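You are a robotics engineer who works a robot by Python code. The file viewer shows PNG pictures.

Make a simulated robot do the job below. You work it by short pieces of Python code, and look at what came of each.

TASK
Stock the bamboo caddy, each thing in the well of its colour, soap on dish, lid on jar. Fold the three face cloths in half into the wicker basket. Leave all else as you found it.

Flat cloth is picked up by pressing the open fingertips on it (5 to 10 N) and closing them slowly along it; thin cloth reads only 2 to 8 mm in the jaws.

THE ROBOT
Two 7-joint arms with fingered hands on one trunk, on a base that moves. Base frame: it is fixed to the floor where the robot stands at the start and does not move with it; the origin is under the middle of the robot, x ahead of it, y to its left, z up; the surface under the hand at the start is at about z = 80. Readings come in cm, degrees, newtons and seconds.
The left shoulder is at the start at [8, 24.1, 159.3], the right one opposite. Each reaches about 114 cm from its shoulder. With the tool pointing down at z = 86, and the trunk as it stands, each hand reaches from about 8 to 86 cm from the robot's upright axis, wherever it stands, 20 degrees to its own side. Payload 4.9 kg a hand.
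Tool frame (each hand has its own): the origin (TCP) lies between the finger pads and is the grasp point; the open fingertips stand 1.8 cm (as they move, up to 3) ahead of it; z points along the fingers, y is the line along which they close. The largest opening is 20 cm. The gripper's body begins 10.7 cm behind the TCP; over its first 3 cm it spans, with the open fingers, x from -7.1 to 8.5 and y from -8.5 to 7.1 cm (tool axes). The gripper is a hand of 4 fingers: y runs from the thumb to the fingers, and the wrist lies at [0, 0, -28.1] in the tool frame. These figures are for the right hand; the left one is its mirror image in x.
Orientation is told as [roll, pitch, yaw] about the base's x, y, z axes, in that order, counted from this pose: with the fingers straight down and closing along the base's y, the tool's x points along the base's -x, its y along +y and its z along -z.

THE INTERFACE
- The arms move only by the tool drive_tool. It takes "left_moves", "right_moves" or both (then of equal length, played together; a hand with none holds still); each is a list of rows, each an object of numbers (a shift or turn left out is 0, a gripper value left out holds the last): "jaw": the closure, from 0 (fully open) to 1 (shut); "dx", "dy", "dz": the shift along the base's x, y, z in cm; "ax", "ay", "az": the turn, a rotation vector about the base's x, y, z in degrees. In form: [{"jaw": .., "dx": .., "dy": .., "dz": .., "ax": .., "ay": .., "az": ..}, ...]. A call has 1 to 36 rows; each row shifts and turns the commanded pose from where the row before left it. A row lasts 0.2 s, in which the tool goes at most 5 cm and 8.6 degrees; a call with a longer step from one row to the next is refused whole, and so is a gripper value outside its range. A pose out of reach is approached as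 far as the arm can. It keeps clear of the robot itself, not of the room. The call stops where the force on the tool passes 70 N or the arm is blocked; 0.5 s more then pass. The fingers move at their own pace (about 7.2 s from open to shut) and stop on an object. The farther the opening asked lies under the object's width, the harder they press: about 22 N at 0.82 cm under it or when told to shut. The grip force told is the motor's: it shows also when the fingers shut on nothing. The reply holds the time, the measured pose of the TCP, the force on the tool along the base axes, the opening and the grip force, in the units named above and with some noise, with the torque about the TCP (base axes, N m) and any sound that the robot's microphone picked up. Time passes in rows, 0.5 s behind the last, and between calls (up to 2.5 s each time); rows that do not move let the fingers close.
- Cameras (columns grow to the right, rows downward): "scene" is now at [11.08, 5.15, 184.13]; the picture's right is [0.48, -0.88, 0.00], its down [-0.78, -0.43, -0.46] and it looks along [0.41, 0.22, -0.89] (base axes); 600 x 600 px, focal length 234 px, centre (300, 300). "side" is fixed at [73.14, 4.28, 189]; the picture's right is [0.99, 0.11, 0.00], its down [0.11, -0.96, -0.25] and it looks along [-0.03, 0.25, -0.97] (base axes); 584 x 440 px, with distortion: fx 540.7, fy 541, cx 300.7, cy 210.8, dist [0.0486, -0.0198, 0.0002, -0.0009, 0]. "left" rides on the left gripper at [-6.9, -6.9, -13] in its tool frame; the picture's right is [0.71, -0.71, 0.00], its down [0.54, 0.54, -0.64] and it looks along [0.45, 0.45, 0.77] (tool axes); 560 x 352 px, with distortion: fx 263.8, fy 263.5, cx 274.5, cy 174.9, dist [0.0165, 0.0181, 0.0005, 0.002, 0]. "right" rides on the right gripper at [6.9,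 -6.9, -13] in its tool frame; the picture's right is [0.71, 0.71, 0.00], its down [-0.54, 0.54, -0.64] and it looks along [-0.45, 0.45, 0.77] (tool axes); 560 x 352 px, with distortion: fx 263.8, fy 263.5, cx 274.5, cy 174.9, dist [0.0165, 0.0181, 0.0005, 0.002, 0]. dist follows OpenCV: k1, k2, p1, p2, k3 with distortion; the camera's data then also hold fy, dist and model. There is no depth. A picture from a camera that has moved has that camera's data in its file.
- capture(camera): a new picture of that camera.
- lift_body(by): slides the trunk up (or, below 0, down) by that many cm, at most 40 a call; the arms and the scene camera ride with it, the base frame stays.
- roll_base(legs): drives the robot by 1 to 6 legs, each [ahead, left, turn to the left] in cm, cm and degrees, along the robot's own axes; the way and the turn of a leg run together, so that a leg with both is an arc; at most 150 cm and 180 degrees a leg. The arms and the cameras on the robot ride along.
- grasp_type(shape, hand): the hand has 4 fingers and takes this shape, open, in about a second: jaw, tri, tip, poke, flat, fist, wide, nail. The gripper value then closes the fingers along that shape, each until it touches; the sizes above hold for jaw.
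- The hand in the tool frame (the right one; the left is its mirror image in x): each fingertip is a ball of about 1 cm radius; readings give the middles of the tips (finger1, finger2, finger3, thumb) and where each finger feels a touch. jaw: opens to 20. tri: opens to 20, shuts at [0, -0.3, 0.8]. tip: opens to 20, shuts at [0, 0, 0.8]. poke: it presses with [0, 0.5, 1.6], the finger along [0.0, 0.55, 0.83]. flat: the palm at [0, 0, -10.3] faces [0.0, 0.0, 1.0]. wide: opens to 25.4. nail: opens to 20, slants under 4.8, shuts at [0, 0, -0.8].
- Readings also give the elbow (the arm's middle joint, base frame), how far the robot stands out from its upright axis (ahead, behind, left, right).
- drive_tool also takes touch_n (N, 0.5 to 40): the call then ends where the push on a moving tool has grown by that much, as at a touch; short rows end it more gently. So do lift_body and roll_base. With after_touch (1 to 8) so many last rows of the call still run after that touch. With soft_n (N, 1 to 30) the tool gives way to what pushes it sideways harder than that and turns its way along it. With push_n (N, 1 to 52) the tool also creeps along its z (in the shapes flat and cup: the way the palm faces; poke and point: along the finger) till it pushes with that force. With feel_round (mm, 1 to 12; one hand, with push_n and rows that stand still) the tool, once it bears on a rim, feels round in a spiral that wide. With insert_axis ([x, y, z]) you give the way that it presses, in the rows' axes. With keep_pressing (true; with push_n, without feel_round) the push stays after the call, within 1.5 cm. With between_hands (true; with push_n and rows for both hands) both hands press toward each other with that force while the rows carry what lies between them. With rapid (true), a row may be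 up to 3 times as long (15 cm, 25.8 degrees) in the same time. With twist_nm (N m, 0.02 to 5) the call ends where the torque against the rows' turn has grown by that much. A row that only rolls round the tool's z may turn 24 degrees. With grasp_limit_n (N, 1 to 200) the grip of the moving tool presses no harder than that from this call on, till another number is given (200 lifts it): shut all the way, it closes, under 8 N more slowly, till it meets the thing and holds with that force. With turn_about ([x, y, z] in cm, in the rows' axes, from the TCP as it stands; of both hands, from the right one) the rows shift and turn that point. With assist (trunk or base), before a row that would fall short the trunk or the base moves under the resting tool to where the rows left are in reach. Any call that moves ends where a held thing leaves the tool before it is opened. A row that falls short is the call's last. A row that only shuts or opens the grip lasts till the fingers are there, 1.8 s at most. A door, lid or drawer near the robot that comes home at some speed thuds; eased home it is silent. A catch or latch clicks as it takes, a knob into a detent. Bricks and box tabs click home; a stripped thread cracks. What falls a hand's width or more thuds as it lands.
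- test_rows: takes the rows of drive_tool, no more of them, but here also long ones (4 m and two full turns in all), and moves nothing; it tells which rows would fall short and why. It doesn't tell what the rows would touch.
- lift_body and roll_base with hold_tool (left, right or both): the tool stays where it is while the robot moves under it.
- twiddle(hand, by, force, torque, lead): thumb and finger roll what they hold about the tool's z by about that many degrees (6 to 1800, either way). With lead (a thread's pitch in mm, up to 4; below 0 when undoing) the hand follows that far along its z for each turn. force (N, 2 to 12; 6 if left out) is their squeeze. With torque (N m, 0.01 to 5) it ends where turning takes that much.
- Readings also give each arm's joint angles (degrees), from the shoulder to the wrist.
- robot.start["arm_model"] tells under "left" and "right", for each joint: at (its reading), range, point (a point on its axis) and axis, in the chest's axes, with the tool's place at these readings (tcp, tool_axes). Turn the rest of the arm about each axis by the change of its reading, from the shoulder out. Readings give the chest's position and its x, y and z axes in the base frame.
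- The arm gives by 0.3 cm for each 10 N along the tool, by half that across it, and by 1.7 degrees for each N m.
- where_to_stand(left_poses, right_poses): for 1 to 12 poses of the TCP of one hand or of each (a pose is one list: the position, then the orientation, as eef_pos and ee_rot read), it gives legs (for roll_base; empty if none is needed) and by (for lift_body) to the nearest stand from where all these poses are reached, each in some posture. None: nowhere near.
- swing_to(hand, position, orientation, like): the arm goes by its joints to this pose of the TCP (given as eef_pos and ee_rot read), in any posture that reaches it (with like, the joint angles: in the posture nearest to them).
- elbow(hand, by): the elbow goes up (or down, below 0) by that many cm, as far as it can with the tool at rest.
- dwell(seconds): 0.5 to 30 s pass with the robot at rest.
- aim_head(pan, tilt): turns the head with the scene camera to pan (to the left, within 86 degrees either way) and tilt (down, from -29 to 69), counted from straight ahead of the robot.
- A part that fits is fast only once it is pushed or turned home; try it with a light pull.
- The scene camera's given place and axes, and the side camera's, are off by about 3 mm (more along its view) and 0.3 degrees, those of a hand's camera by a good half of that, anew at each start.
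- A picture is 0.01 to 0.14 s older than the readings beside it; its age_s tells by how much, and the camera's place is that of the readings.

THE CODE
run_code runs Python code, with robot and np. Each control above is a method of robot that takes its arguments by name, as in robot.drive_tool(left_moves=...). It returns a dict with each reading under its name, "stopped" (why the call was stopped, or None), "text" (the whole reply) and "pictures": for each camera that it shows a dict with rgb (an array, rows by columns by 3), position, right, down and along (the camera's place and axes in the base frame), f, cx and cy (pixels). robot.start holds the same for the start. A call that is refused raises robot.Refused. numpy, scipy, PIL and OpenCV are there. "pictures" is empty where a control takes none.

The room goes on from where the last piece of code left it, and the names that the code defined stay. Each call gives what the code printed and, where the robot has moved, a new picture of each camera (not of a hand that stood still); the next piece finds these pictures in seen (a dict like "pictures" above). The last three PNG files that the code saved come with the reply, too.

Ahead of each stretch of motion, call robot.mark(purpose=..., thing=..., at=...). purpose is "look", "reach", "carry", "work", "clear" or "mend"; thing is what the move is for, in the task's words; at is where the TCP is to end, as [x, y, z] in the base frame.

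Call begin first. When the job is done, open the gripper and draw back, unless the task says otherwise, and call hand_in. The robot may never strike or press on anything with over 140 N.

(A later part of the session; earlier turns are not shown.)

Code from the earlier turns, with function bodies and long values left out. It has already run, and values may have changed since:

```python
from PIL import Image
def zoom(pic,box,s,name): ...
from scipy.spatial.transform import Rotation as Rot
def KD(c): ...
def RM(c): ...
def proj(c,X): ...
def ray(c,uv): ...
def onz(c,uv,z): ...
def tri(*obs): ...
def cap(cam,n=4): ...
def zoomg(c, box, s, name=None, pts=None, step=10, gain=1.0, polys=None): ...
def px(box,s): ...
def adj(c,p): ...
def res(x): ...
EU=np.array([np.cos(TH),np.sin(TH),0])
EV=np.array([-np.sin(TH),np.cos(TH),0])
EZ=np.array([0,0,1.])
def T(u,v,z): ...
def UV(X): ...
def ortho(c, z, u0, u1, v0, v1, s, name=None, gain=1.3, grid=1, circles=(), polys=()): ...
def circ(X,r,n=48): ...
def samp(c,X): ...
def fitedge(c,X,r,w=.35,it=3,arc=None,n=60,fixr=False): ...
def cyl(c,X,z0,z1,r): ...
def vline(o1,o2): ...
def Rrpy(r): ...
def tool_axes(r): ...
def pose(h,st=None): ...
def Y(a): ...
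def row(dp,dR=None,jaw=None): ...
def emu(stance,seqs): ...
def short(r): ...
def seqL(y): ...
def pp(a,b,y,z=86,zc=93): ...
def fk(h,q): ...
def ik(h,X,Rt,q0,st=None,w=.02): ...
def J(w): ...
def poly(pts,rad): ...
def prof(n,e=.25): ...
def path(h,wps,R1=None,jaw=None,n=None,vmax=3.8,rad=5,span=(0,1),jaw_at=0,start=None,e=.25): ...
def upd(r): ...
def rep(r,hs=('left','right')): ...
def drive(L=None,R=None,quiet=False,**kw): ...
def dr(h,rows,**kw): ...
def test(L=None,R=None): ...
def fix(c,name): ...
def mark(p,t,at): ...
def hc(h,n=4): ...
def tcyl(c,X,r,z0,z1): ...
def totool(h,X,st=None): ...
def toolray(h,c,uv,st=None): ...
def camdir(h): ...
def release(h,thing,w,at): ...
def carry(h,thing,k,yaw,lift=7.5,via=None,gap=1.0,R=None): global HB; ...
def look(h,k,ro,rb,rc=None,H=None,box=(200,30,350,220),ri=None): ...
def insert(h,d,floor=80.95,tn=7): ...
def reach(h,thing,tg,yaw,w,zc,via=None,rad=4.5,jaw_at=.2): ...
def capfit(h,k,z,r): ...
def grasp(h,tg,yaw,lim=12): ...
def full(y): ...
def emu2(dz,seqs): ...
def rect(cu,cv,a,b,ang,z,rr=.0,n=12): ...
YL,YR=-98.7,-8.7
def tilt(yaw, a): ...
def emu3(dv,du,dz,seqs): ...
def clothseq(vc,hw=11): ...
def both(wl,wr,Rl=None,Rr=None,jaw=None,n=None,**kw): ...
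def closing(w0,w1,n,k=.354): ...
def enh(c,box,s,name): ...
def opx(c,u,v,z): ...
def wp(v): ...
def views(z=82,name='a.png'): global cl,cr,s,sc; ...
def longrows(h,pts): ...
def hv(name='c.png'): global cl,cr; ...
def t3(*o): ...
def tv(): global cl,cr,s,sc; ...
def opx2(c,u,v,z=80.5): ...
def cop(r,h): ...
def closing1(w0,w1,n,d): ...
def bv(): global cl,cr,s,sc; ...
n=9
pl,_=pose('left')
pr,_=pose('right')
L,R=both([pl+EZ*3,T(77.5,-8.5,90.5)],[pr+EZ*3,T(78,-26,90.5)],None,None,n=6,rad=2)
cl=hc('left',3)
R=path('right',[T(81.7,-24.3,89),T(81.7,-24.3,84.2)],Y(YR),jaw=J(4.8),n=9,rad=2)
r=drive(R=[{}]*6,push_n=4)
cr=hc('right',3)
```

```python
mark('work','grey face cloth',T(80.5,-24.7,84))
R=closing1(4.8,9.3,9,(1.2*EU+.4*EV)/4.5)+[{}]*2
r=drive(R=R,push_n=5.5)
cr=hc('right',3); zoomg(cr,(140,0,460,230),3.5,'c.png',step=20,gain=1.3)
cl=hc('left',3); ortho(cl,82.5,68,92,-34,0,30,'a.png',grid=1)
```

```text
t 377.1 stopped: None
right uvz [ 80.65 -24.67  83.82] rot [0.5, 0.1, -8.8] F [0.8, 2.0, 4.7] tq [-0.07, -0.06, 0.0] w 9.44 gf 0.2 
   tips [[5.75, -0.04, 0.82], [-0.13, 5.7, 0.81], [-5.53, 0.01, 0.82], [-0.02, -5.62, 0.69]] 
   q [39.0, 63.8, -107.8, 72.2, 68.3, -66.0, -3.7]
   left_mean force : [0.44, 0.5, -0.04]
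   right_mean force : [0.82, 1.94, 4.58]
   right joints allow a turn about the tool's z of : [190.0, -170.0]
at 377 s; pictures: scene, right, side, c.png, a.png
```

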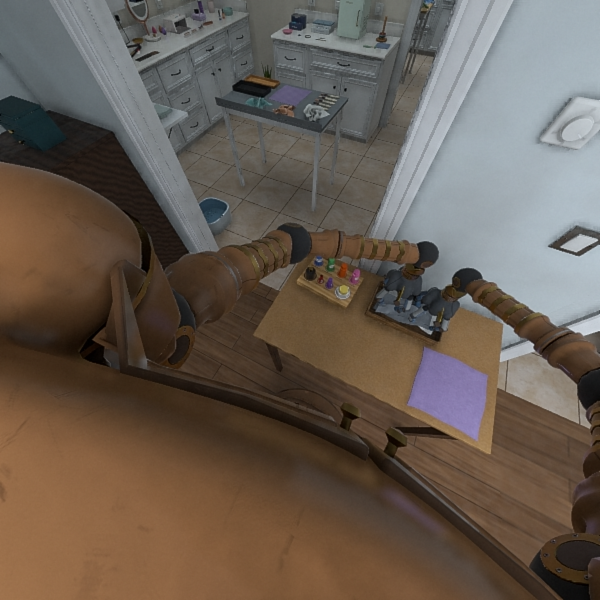

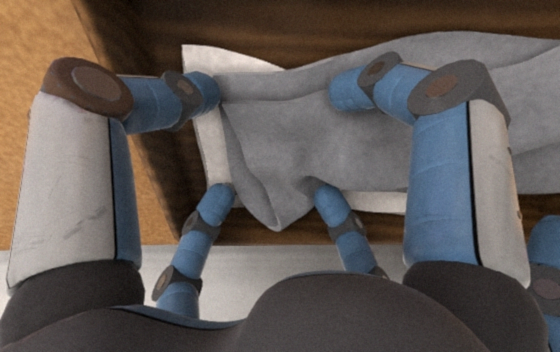

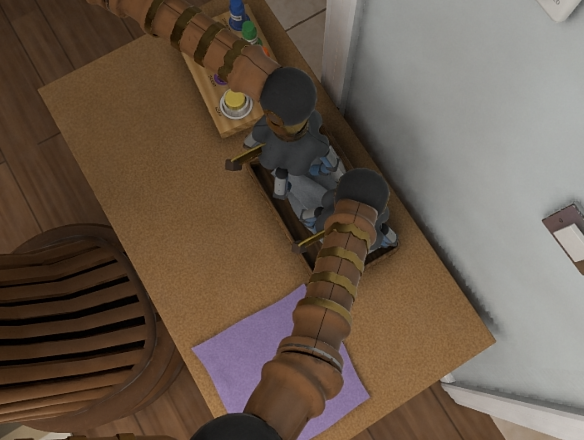

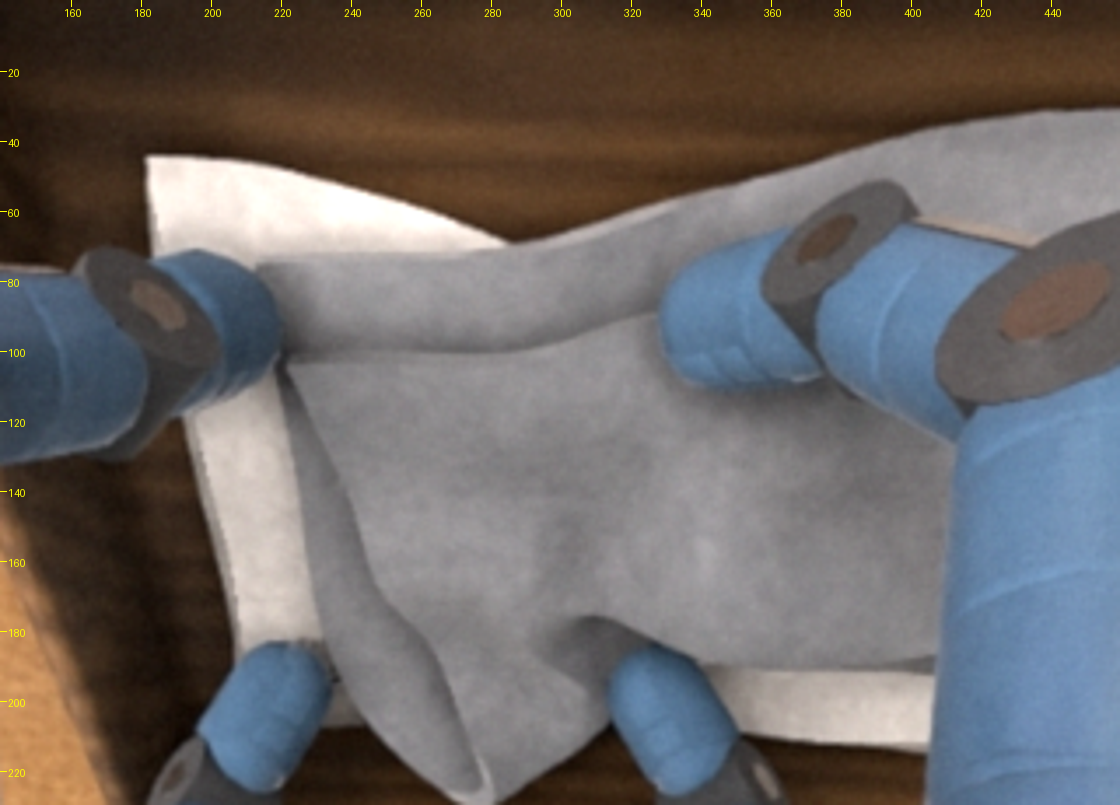

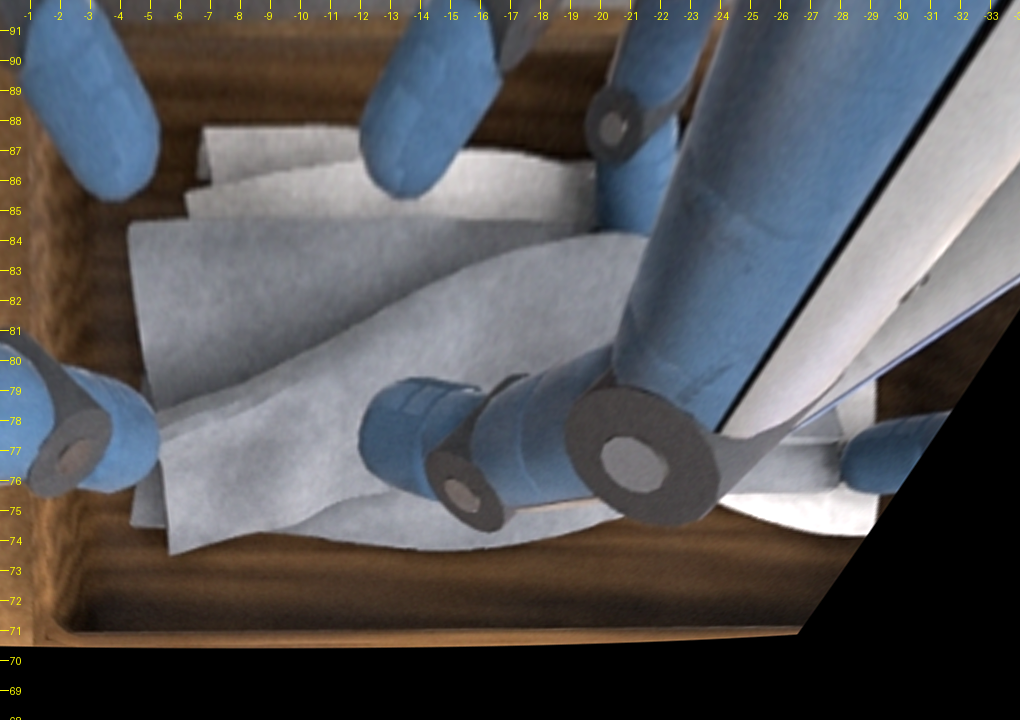

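```python
mark('work','grey face cloth',T(79.8,-12,84))
TR=Rot.from_rotvec(np.radians(-1.0)*EU)*Y(YR)   # outer (right) tips a little higher
print('outer tip rise',(TR.apply(Y(YR).inv().apply(-EV*3.9)))[2])
pr,_=pose('right')
R=path('right',[pr+EZ*7,T(62,-50,92),T(55.8,-55.5,88)],TR,jaw=J(9),rad=[3,6],n=17)
L=[row([0,0,0],None,J(6))]*6+path('left',[T(79.8,-12,88.5),T(79.8,-12,84.2)],Y(YL+17),n=11,rad=2)
print(test(L,R))
r=drive(L=L,R=R)
r=drive(L=[{}]*5,push_n=4)
cl=hc('left',3); zoomg(cl,(100,0,420,230),3.5,'c.png',step=20,gain=1.3)
cr=hc('right',3); ortho(cr,80.5,42,72,-62,-40,34,'a.png',grid=1)
```

```text
outer tip rise 0.06806438510540569
ok
t 381.4 stopped: None
left uvz [ 79.76 -11.94  84.23] rot [0.0, 0.2, -81.9] F [0.1, -0.9, 0.9] tq [0.03, -0.14, 0.07] w 5.85 gf 0.0 
   tips [[-3.93, 0.01, 0.76], [0.05, 4.02, 0.83], [3.86, -0.03, 0.81], [-0.01, -3.92, 0.85]] 
   q [-1.8, 56.0, -83.1, 50.1, 58.7, -73.4, 27.1]
right uvz [ 55.69 -55.54  87.83] rot [-1.1, -0.7, -8.7] F [1.3, 1.5, 2.1] tq [-0.35, 0.25, -0.01] w 9.11 gf 0.1 
   tips [[5.55, 0.01, 0.72], [0.03, 5.39, 0.82], [-5.5, -0.02, 0.76], [-0.05, -5.45, 0.82]] 
   q [86.4, 75.6, -124.3, 102.3, 64.3, -62.0, -18.4]
   left joints allow a turn about the tool's z of : [200.0, -150.0]
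   right joints allow a turn about the tool's z of : [240.0, -160.0]
t 382.7 stopped: None
left uvz [ 79.78 -11.96  83.99] rot [0.0, 0.2, -81.9] F [0.5, -2.3, 2.3] tq [0.29, -0.12, 0.07] w 5.9 gf 0.1 
   tips [[-3.93, 0.01, 0.76], [0.05, 4.02, 0.83], [4.04, -0.06, 0.8], [-0.01, -3.92, 0.85]] 
   q [-2.1, 55.8, -83.0, 49.6, 58.7, -73.1, 26.8]
   left_mean force : [0.27, -1.51, 1.83]
   right_mean force : [1.23, 1.44, 2.09]
   left joints allow a turn about the tool's z of : [200.0, -150.0]
at 383 s; pictures: scene, right, left, side, c.png, a.png
```

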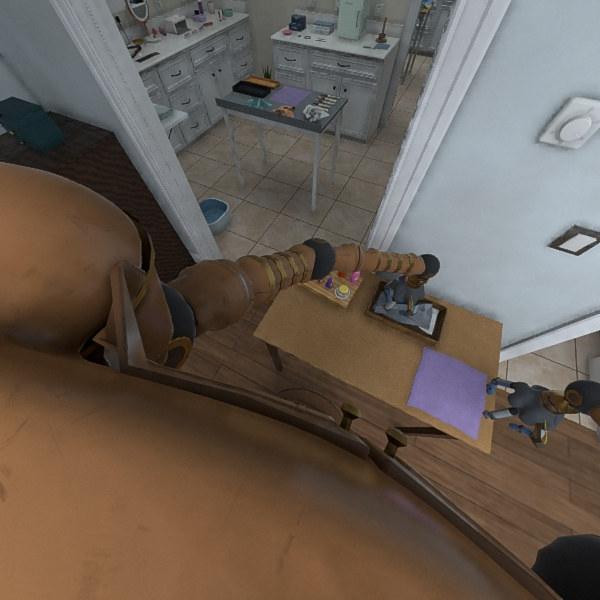

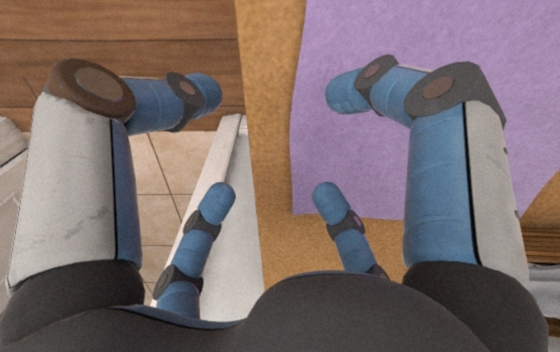

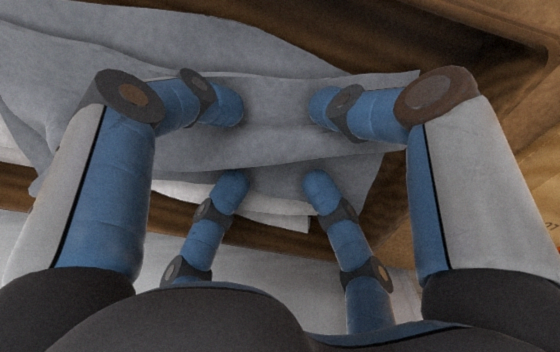

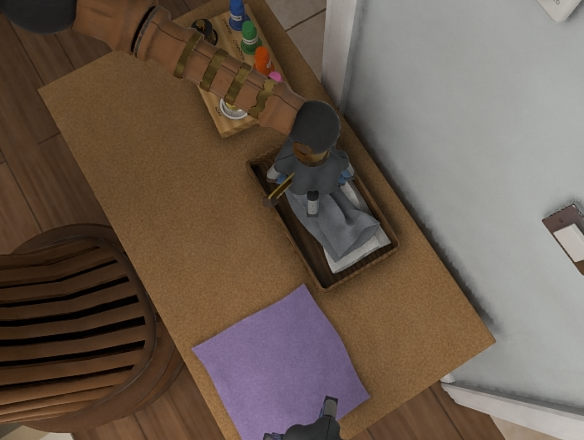

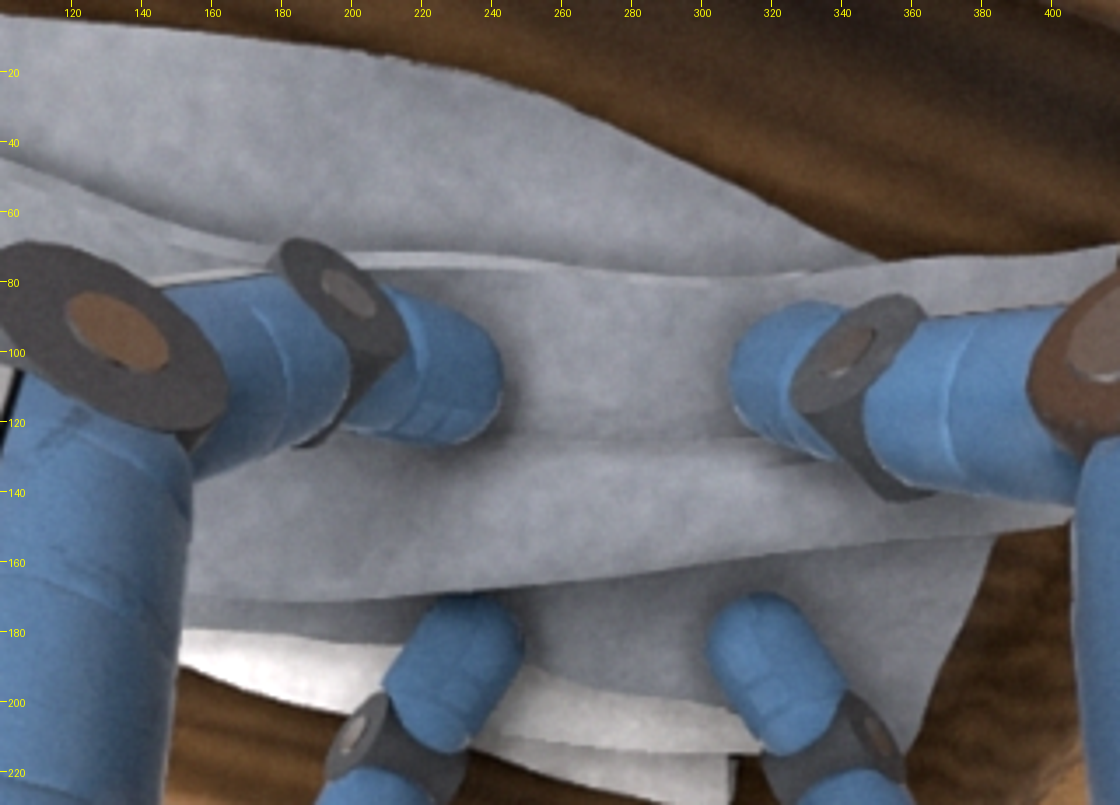

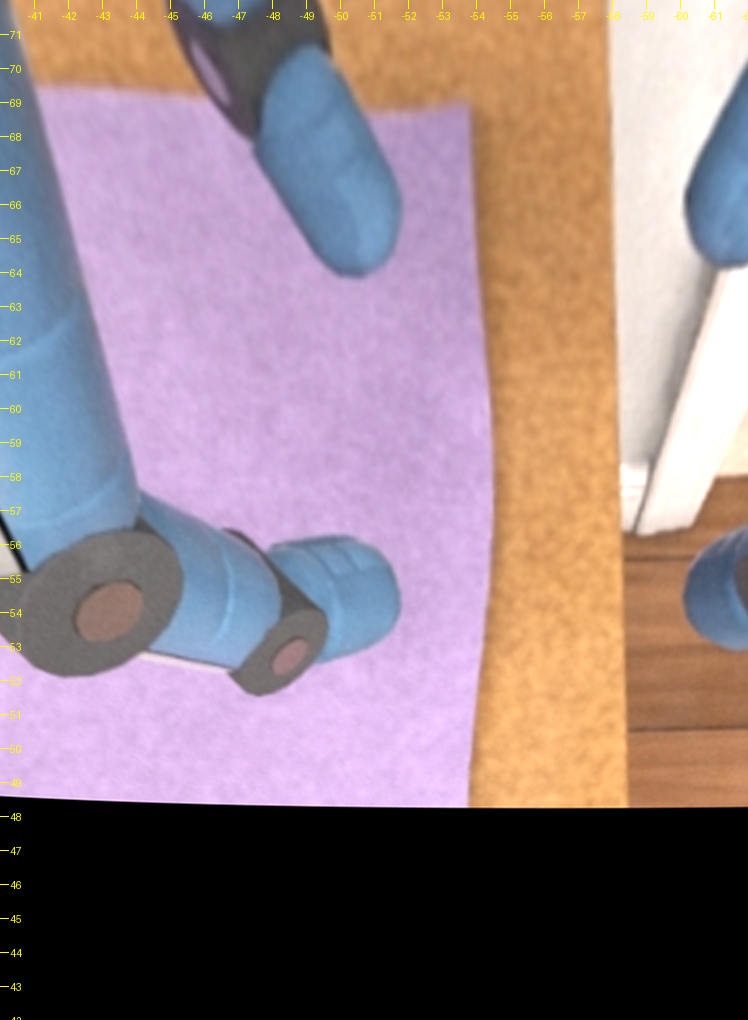

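```python
mark('work','grey face cloth',T(80.2,-12,83.7))
nrm=.95*EU+.3*EV
L=[{}]*3+closing1(6,10,8,-.4*nrm/4)+[{}]*2
r=drive(L=L,push_n=5.5)
cl=hc('left',3); zoomg(cl,(100,0,420,230),3.5,'c.png',step=20,gain=1.3)
s=fix(cap('side',4),'side'); ortho(s,82.5,66,94,-38,2,26,'a.png',grid=2)
```

```text
t 386.4 stopped: None
left uvz [ 80.16 -11.79  83.37] rot [-0.1, 0.1, -81.9] F [0.5, -1.9, 2.7] tq [0.11, 0.03, 0.15] w 9.0 gf 2.5 
   tips [[-5.35, -0.02, 0.71], [0.04, 4.87, 0.57], [5.38, 0.01, 0.7], [-0.02, -5.04, 0.58]] 
   q [-3.1, 55.7, -82.4, 47.3, 59.1, -72.3, 25.5]
   left_mean force : [0.88, -1.92, 2.19]
   right_mean force : [1.22, 1.48, 2.12]
   left joints allow a turn about the tool's z of : [200.0, -150.0]
at 387 s; pictures: scene, left, side, c.png, a.png
```

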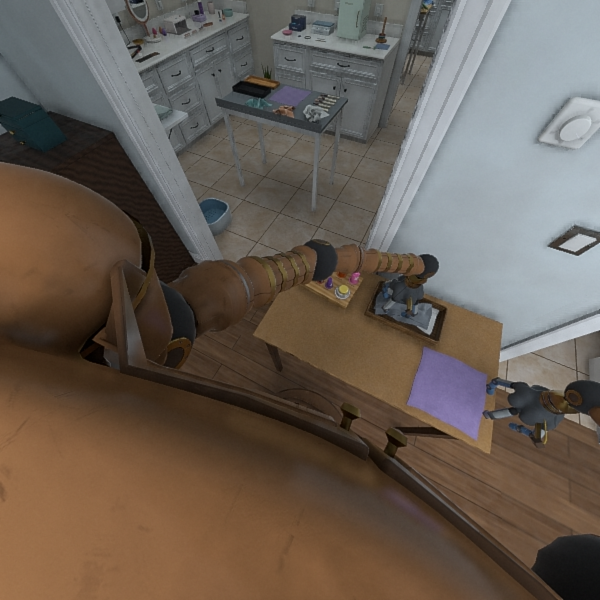

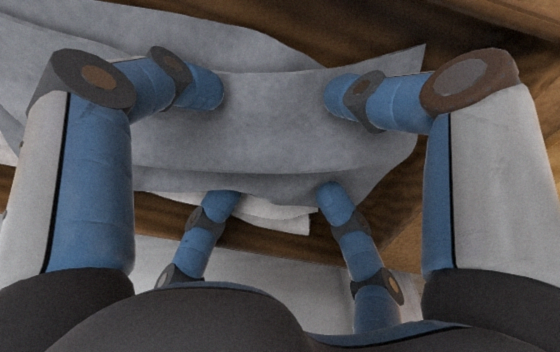

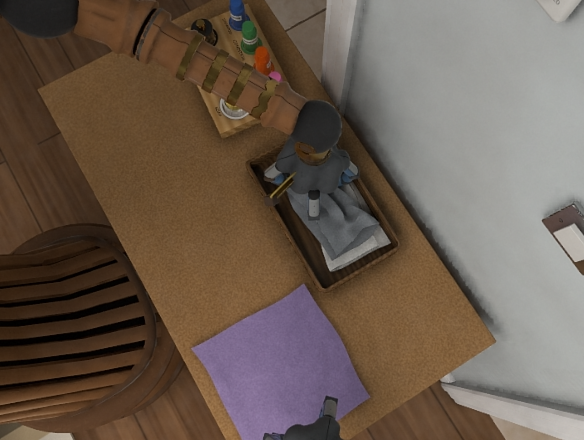

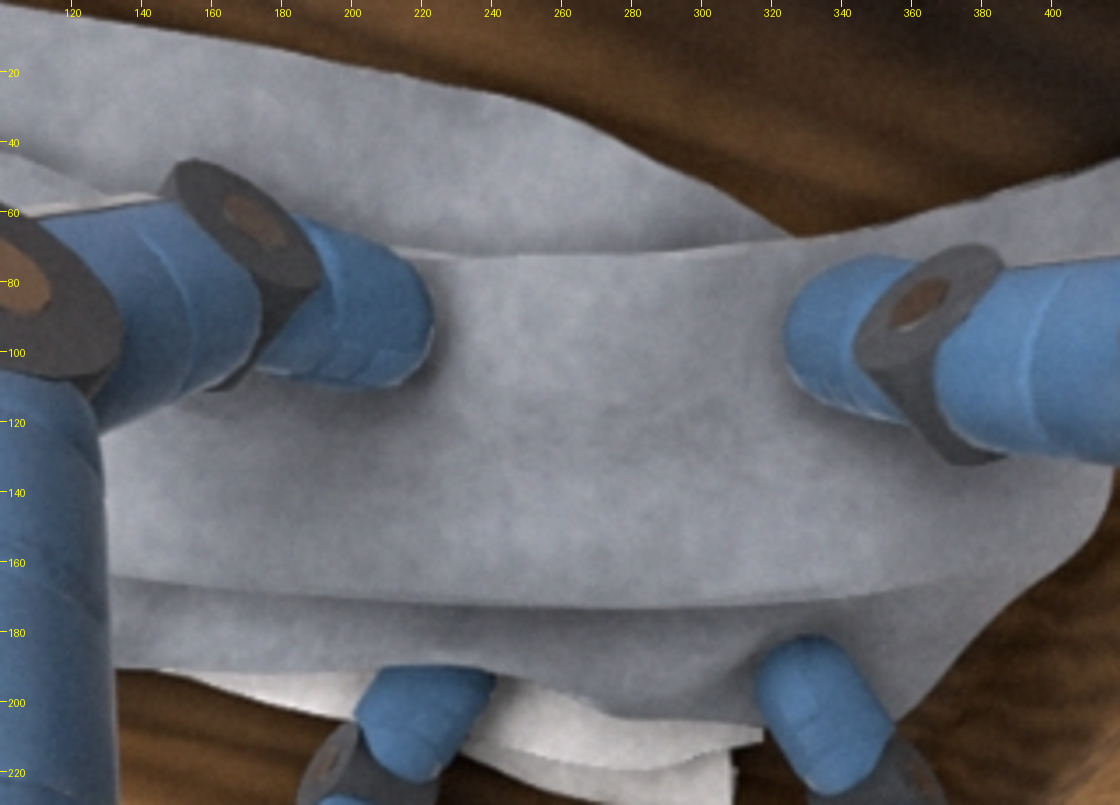

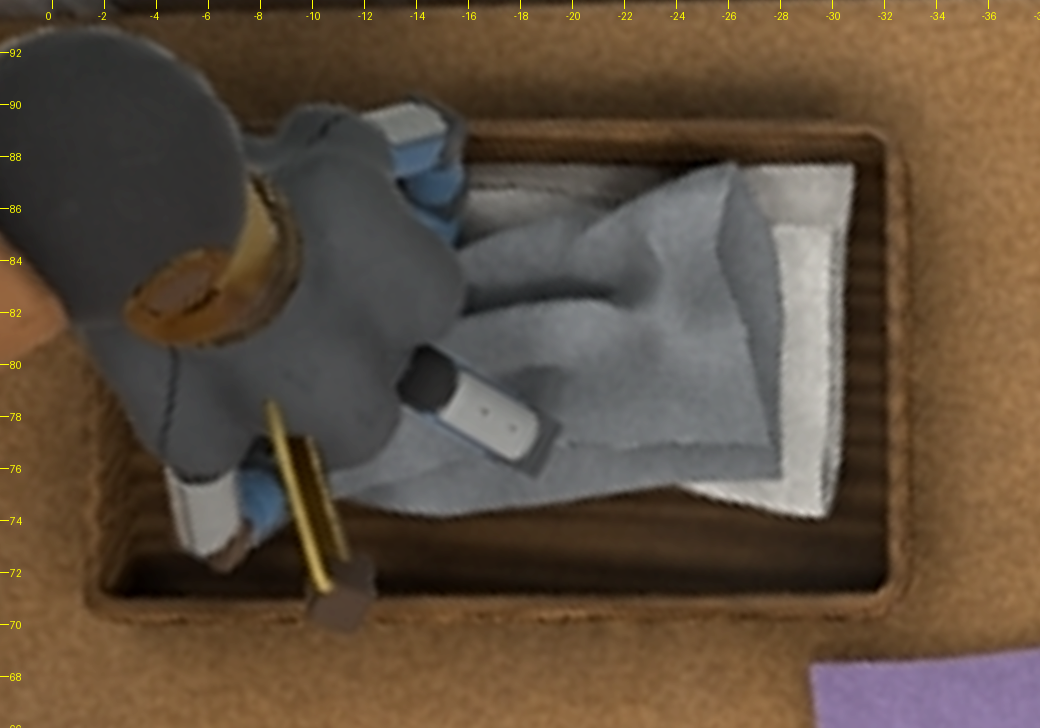

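```python
mark('reach','purple face cloth',T(55.8,-28.1,88))
pl,_=pose('left')
L=path('left',[pl+EZ*7.5,T(62,-25,91),T(55.8,-28.1,88)],Y(YL),jaw=J(9),rad=[3,6],n=14,span=(.2,1))
print(test(L=L))
r=drive(L=L)
s=fix(cap('side',5),'side'); ortho(s,82.5,66,94,-38,2,26,'a.png',grid=2)
sc=fix(cap('scene',10),'scene'); zoomg(sc,(355,270,455,355),10,'b.png',gain=1.4)
cl=hc('left',3); ortho(cl,80.5,42,72,-44,-22,34,'c.png',grid=1)
```

```text
ok
t 390.1 stopped: None
left uvz [ 55.79 -28.17  87.98] rot [-0.1, -0.3, -98.3] F [2.0, -1.0, -1.7] tq [0.11, 0.35, 0.04] w 8.95 gf 0.0 
   tips [[-5.51, -0.04, 0.78], [0.0, 5.5, 0.73], [5.47, -0.01, 0.75], [0.0, -5.6, 0.81]] 
   q [-10.9, 52.7, -87.7, 75.0, 53.3, -82.4, 43.8]
   left joints allow a turn about the tool's z of : [220.0, -150.0]
at 390 s; pictures: scene, left, side, a.png, b.png, c.png
```

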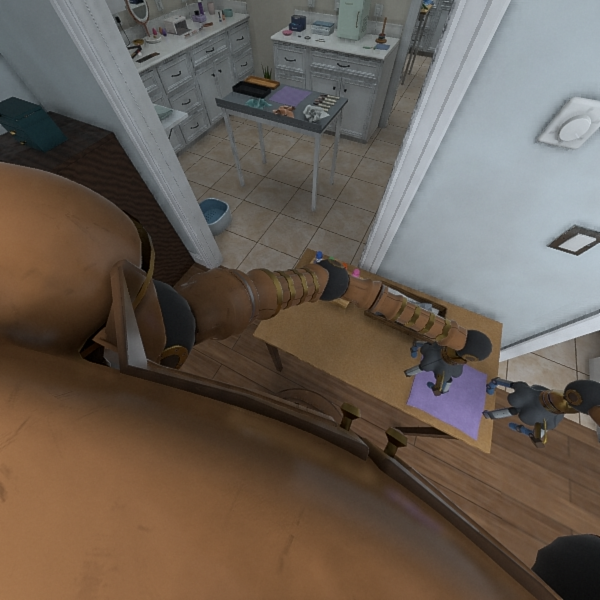

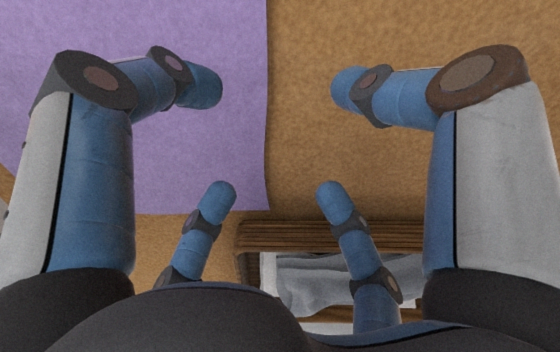

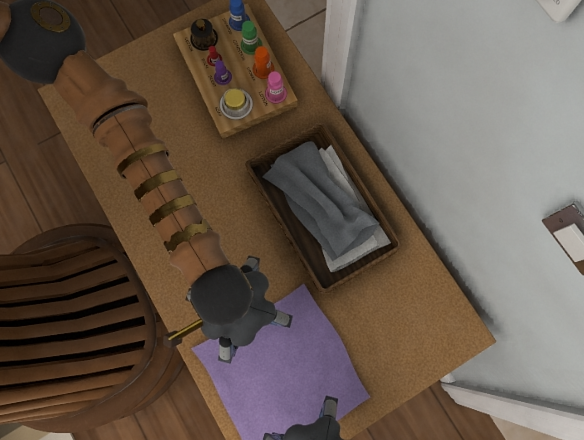

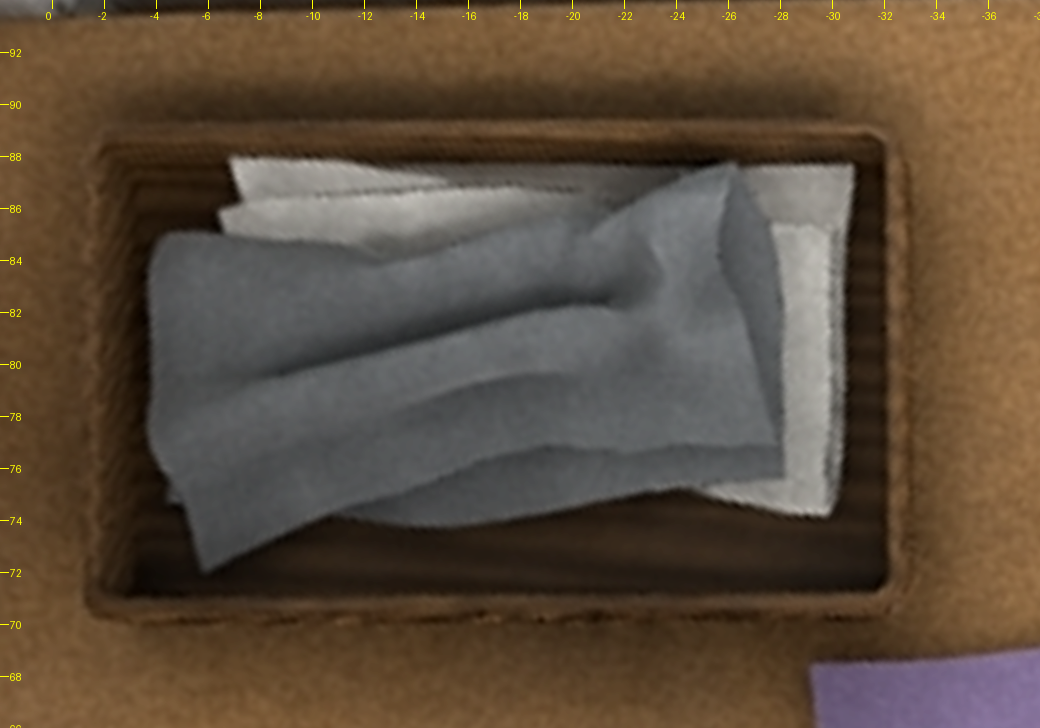

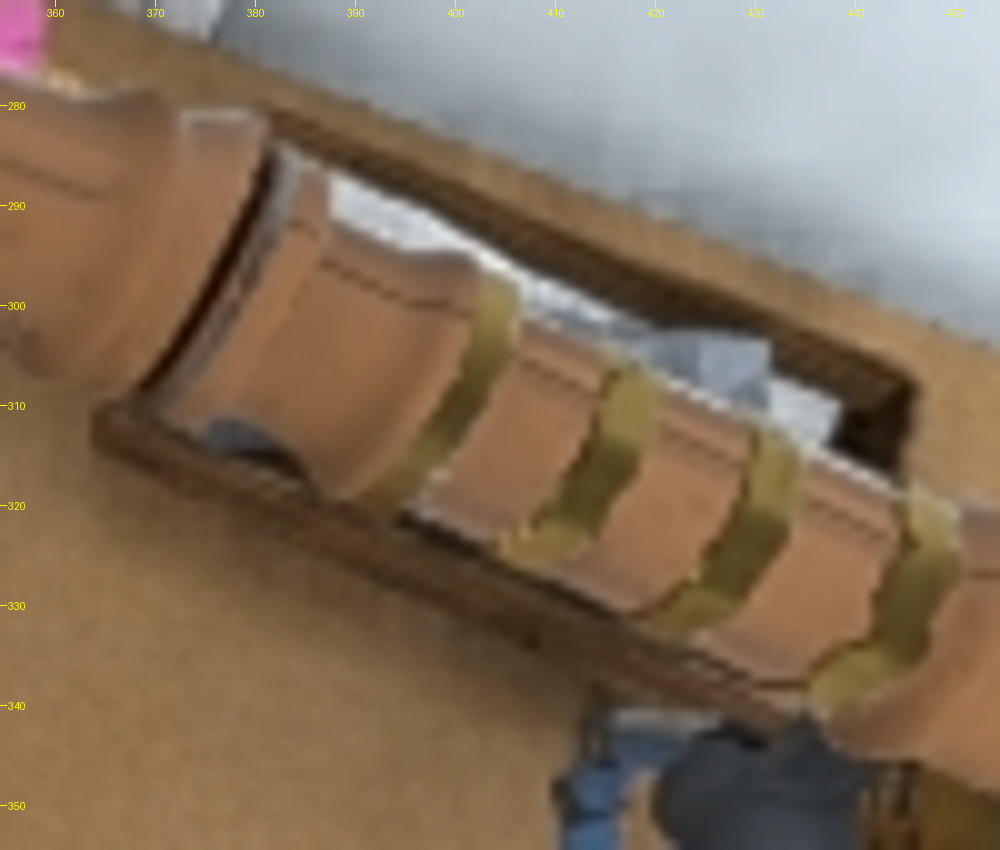

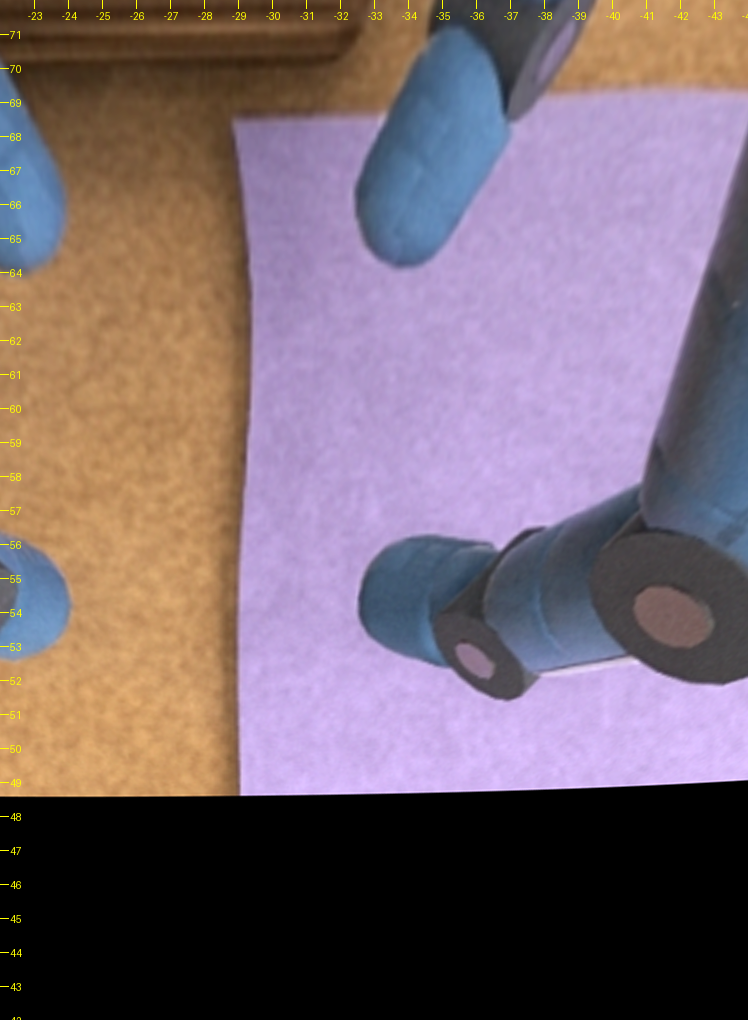

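```python
mark('work','grey face cloth',T(80.7,-18.6,83.8))
RT=Rot.from_rotvec(-np.radians(1.5)*EV)*Y(YL+10)
print('near tip rise',(RT.apply(Y(YL+10).inv().apply(-EU*3)))[2])
L=path('left',[T(66,-24,91),T(80.7,-18.6,90),T(80.7,-18.6,84.0)],RT,jaw=J(5.2),rad=[5,4],n=15,span=(0,.7))
print(test(L=L))
r=drive(L=L,quiet=True)
r=drive(L=[{}]*7,push_n=6)
print(cop(r,'left'))
cl=hc('left',3); zoomg(cl,(100,0,420,230),3.5,'c.png',step=20,gain=1.3)
```

```text
near tip rise -0.07853084492361946
ok
t 395.4 stopped: None
left uvz [ 80.8  -18.63  83.87] rot [1.3, 0.9, -89.1] F [-1.9, -0.1, 3.9] tq [0.11, -0.35, 0.1] w 5.1 gf 0.2 
   tips [[-3.56, 0.07, 0.72], [-0.02, 3.63, 0.83], [3.58, 0.1, 0.81], [0.04, -3.56, 0.91]] 
   q [-16.6, 58.3, -76.8, 31.9, 60.5, -68.7, 15.6]
   left_mean force : [-1.44, -0.73, 4.9]
   right_mean force : [-1.4, -0.09, 0.01]
   left joints allow a turn about the tool's z of : [190.0, -160.0]
[ 8.9 -3. ]
at 395 s; pictures: scene, left, side, c.png
```

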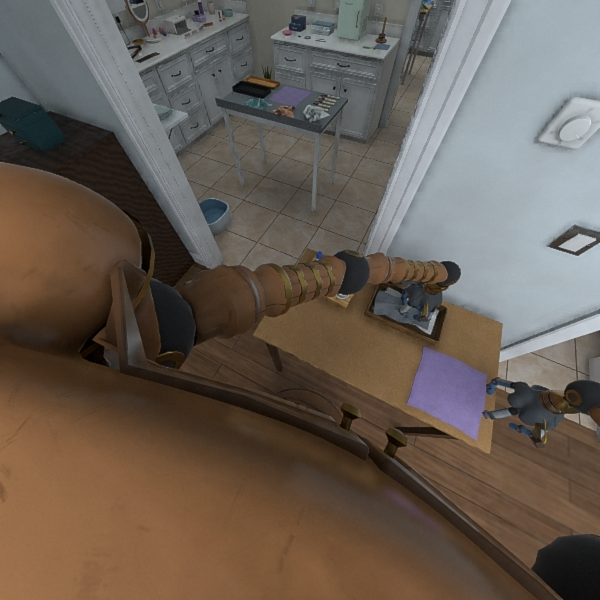

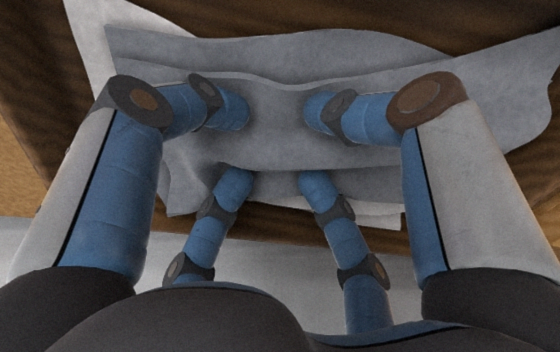

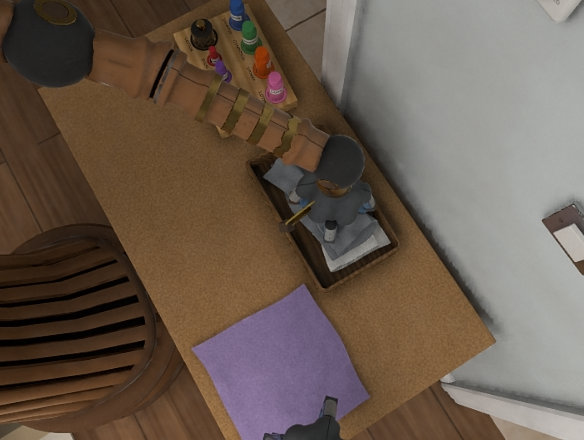

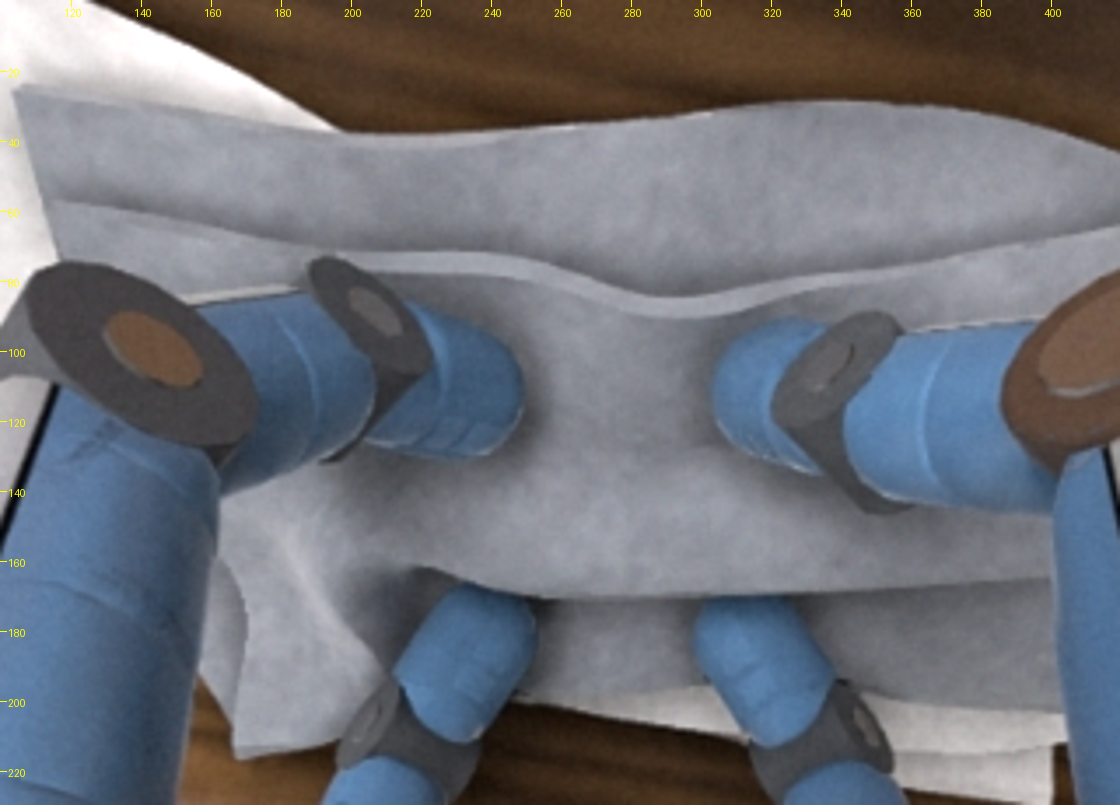

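```python
mark('work','grey face cloth',T(79.2,-18.9,83.6))
nrm=.985*EU+.17*EV
L=[{}]*3+closing1(5.2,9.9,10,1.55*nrm/4.7)+[{}]*2
r=drive(L=L,push_n=7.5)
cl=hc('left',3); zoomg(cl,(100,0,420,230),3.5,'c.png',step=20,gain=1.3)
s=fix(cap('side',4),'side'); ortho(s,82.5,66,94,-38,2,26,'a.png',grid=2)
```

```text
t 398.9 stopped: None
left uvz [ 79.13 -18.81  83.81] rot [1.3, 1.0, -89.1] F [-1.5, -0.7, 4.0] tq [0.05, -0.1, 0.01] w 10.23 gf 3.6 
   tips [[-6.44, 0.02, 0.92], [0.11, 6.1, 0.81], [6.26, -0.02, 0.78], [-0.05, -5.87, 0.79]] 
   q [-13.5, 56.8, -78.0, 38.9, 58.2, -70.4, 19.7]
   left_mean force : [-0.97, 0.08, 3.95]
   right_mean force : [-1.61, -0.23, 0.12]
   left joints allow a turn about the tool's z of : [190.0, -160.0]
at 399 s; pictures: scene, left, side, c.png, a.png
```

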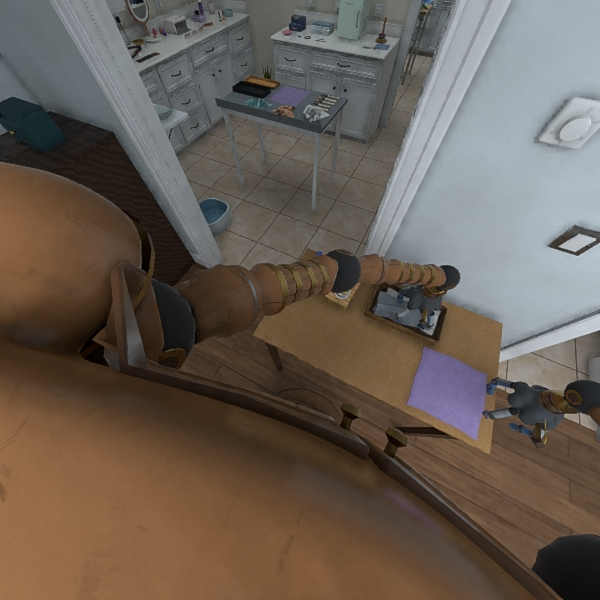

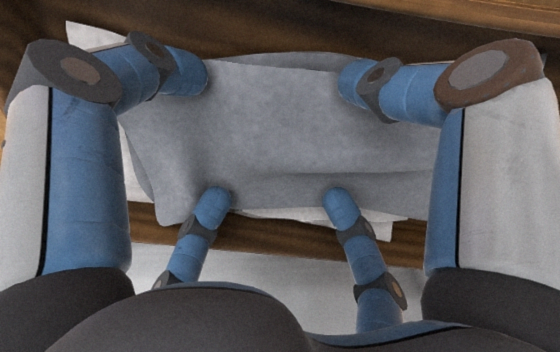

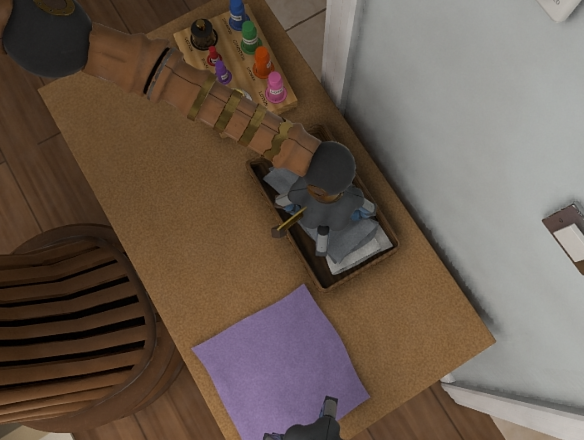

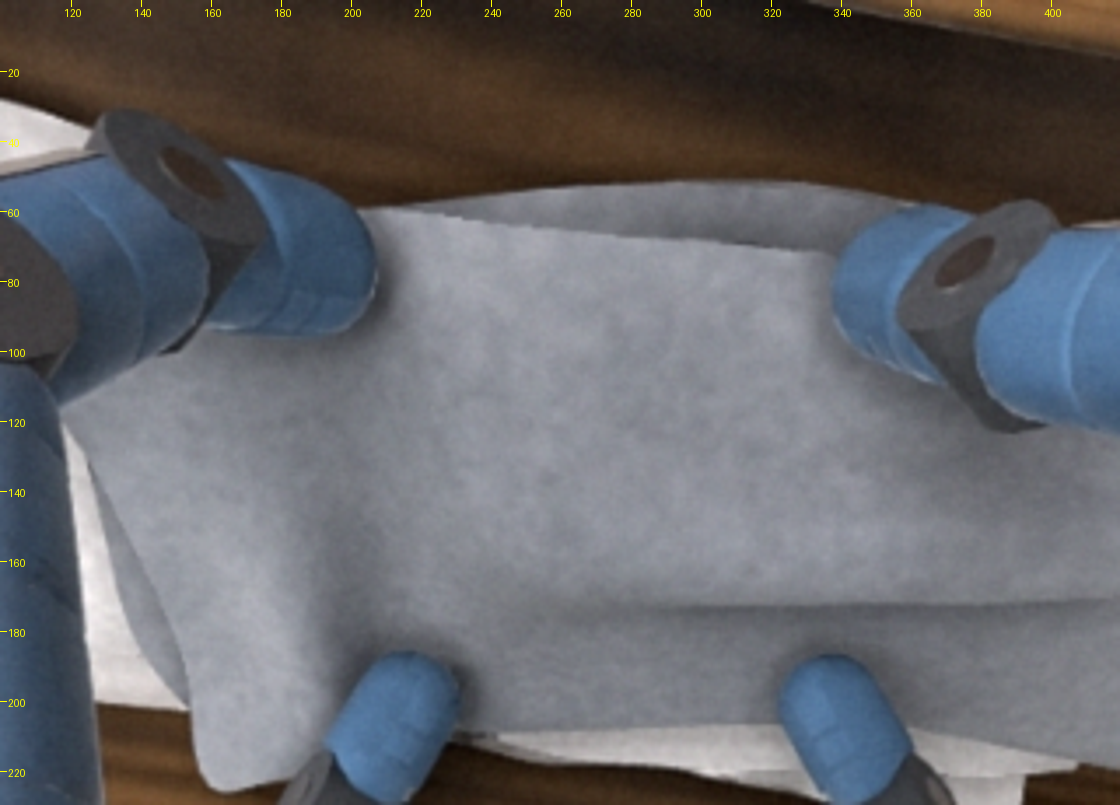

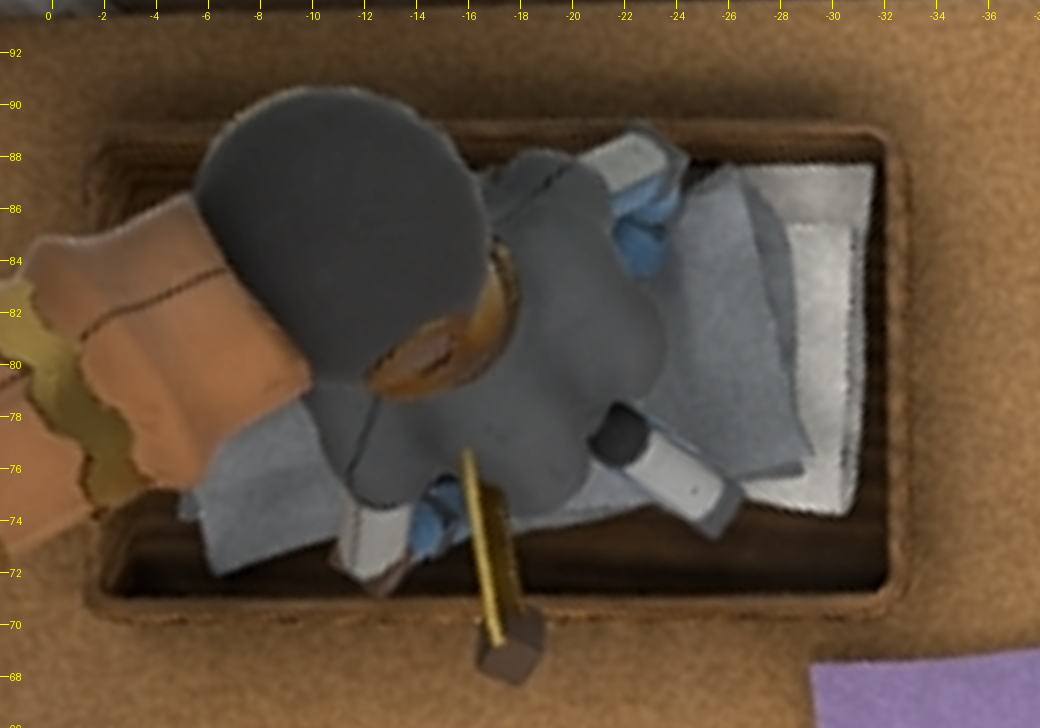

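```python
mark('reach','purple face cloth',T(55.65,-28.1,82.5))
pl,_=pose('left')
L=path('left',[pl+EZ*7,T(62,-26,90.5),T(55.65,-28.1,87),T(55.65,-28.1,82.6)],Y(YL),jaw=J(9),rad=[3,5,3],n=17,span=(.15,.8),jaw_at=.1)
R=[row([0,0,0])]*10+path('right',[T(55.85,-55.5,82.6)],TR,n=7)
print(test(L,R))
r=drive(L=L,R=R)
s=fix(cap('side',5),'side'); ortho(s,82.5,66,94,-38,2,26,'a.png',grid=2)
cl=hc('left',3); cr=hc('right',3)
im=Image.new('RGB',(1200,720)); im.paste(ortho(cl,80.5,47,71,-42,-22,30,grid=1),(0,0)); im.paste(ortho(cr,80.5,47,71,-62,-42,30,grid=1),(600,0)); im.save('b.png')
```

```text
ok
t 399.9 stopped: stopped in row 2 (left hand): the held thing left the tool; the commanded pose is now the measured one
left uvz [ 79.17 -18.8   85.53] rot [1.3, 0.9, -89.1] F [0.4, 0.1, -1.3] tq [-0.08, -0.05, -0.08] w 9.9 gf 0.0 
   tips [[-6.02, 0.02, 0.82], [-0.01, 5.91, 0.82], [5.91, 0.03, 0.85], [-0.05, -5.87, 0.79]] 
   q [-11.5, 57.2, -78.1, 43.0, 57.4, -72.7, 21.3]
right uvz [ 55.69 -55.54  87.85] rot [-1.1, -0.7, -8.7] F [-1.5, 0.1, 0.6] tq [-0.1, -0.36, 0.01] w 9.11 gf 0.1 
   tips [[5.55, 0.01, 0.72], [0.03, 5.39, 0.82], [-5.5, -0.02, 0.76], [-0.05, -5.45, 0.82]] 
   q [86.4, 75.6, -124.3, 102.3, 64.3, -62.0, -18.4]
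   left joints allow a turn about the tool's z of : [190.0, -160.0]
   right joints allow a turn about the tool's z of : [240.0, -160.0]
   stopped in row 2 (left hand) : the held thing left the tool; the commanded pose is now the measured one
at 400 s; pictures: scene, left, side, a.png, b.png
```

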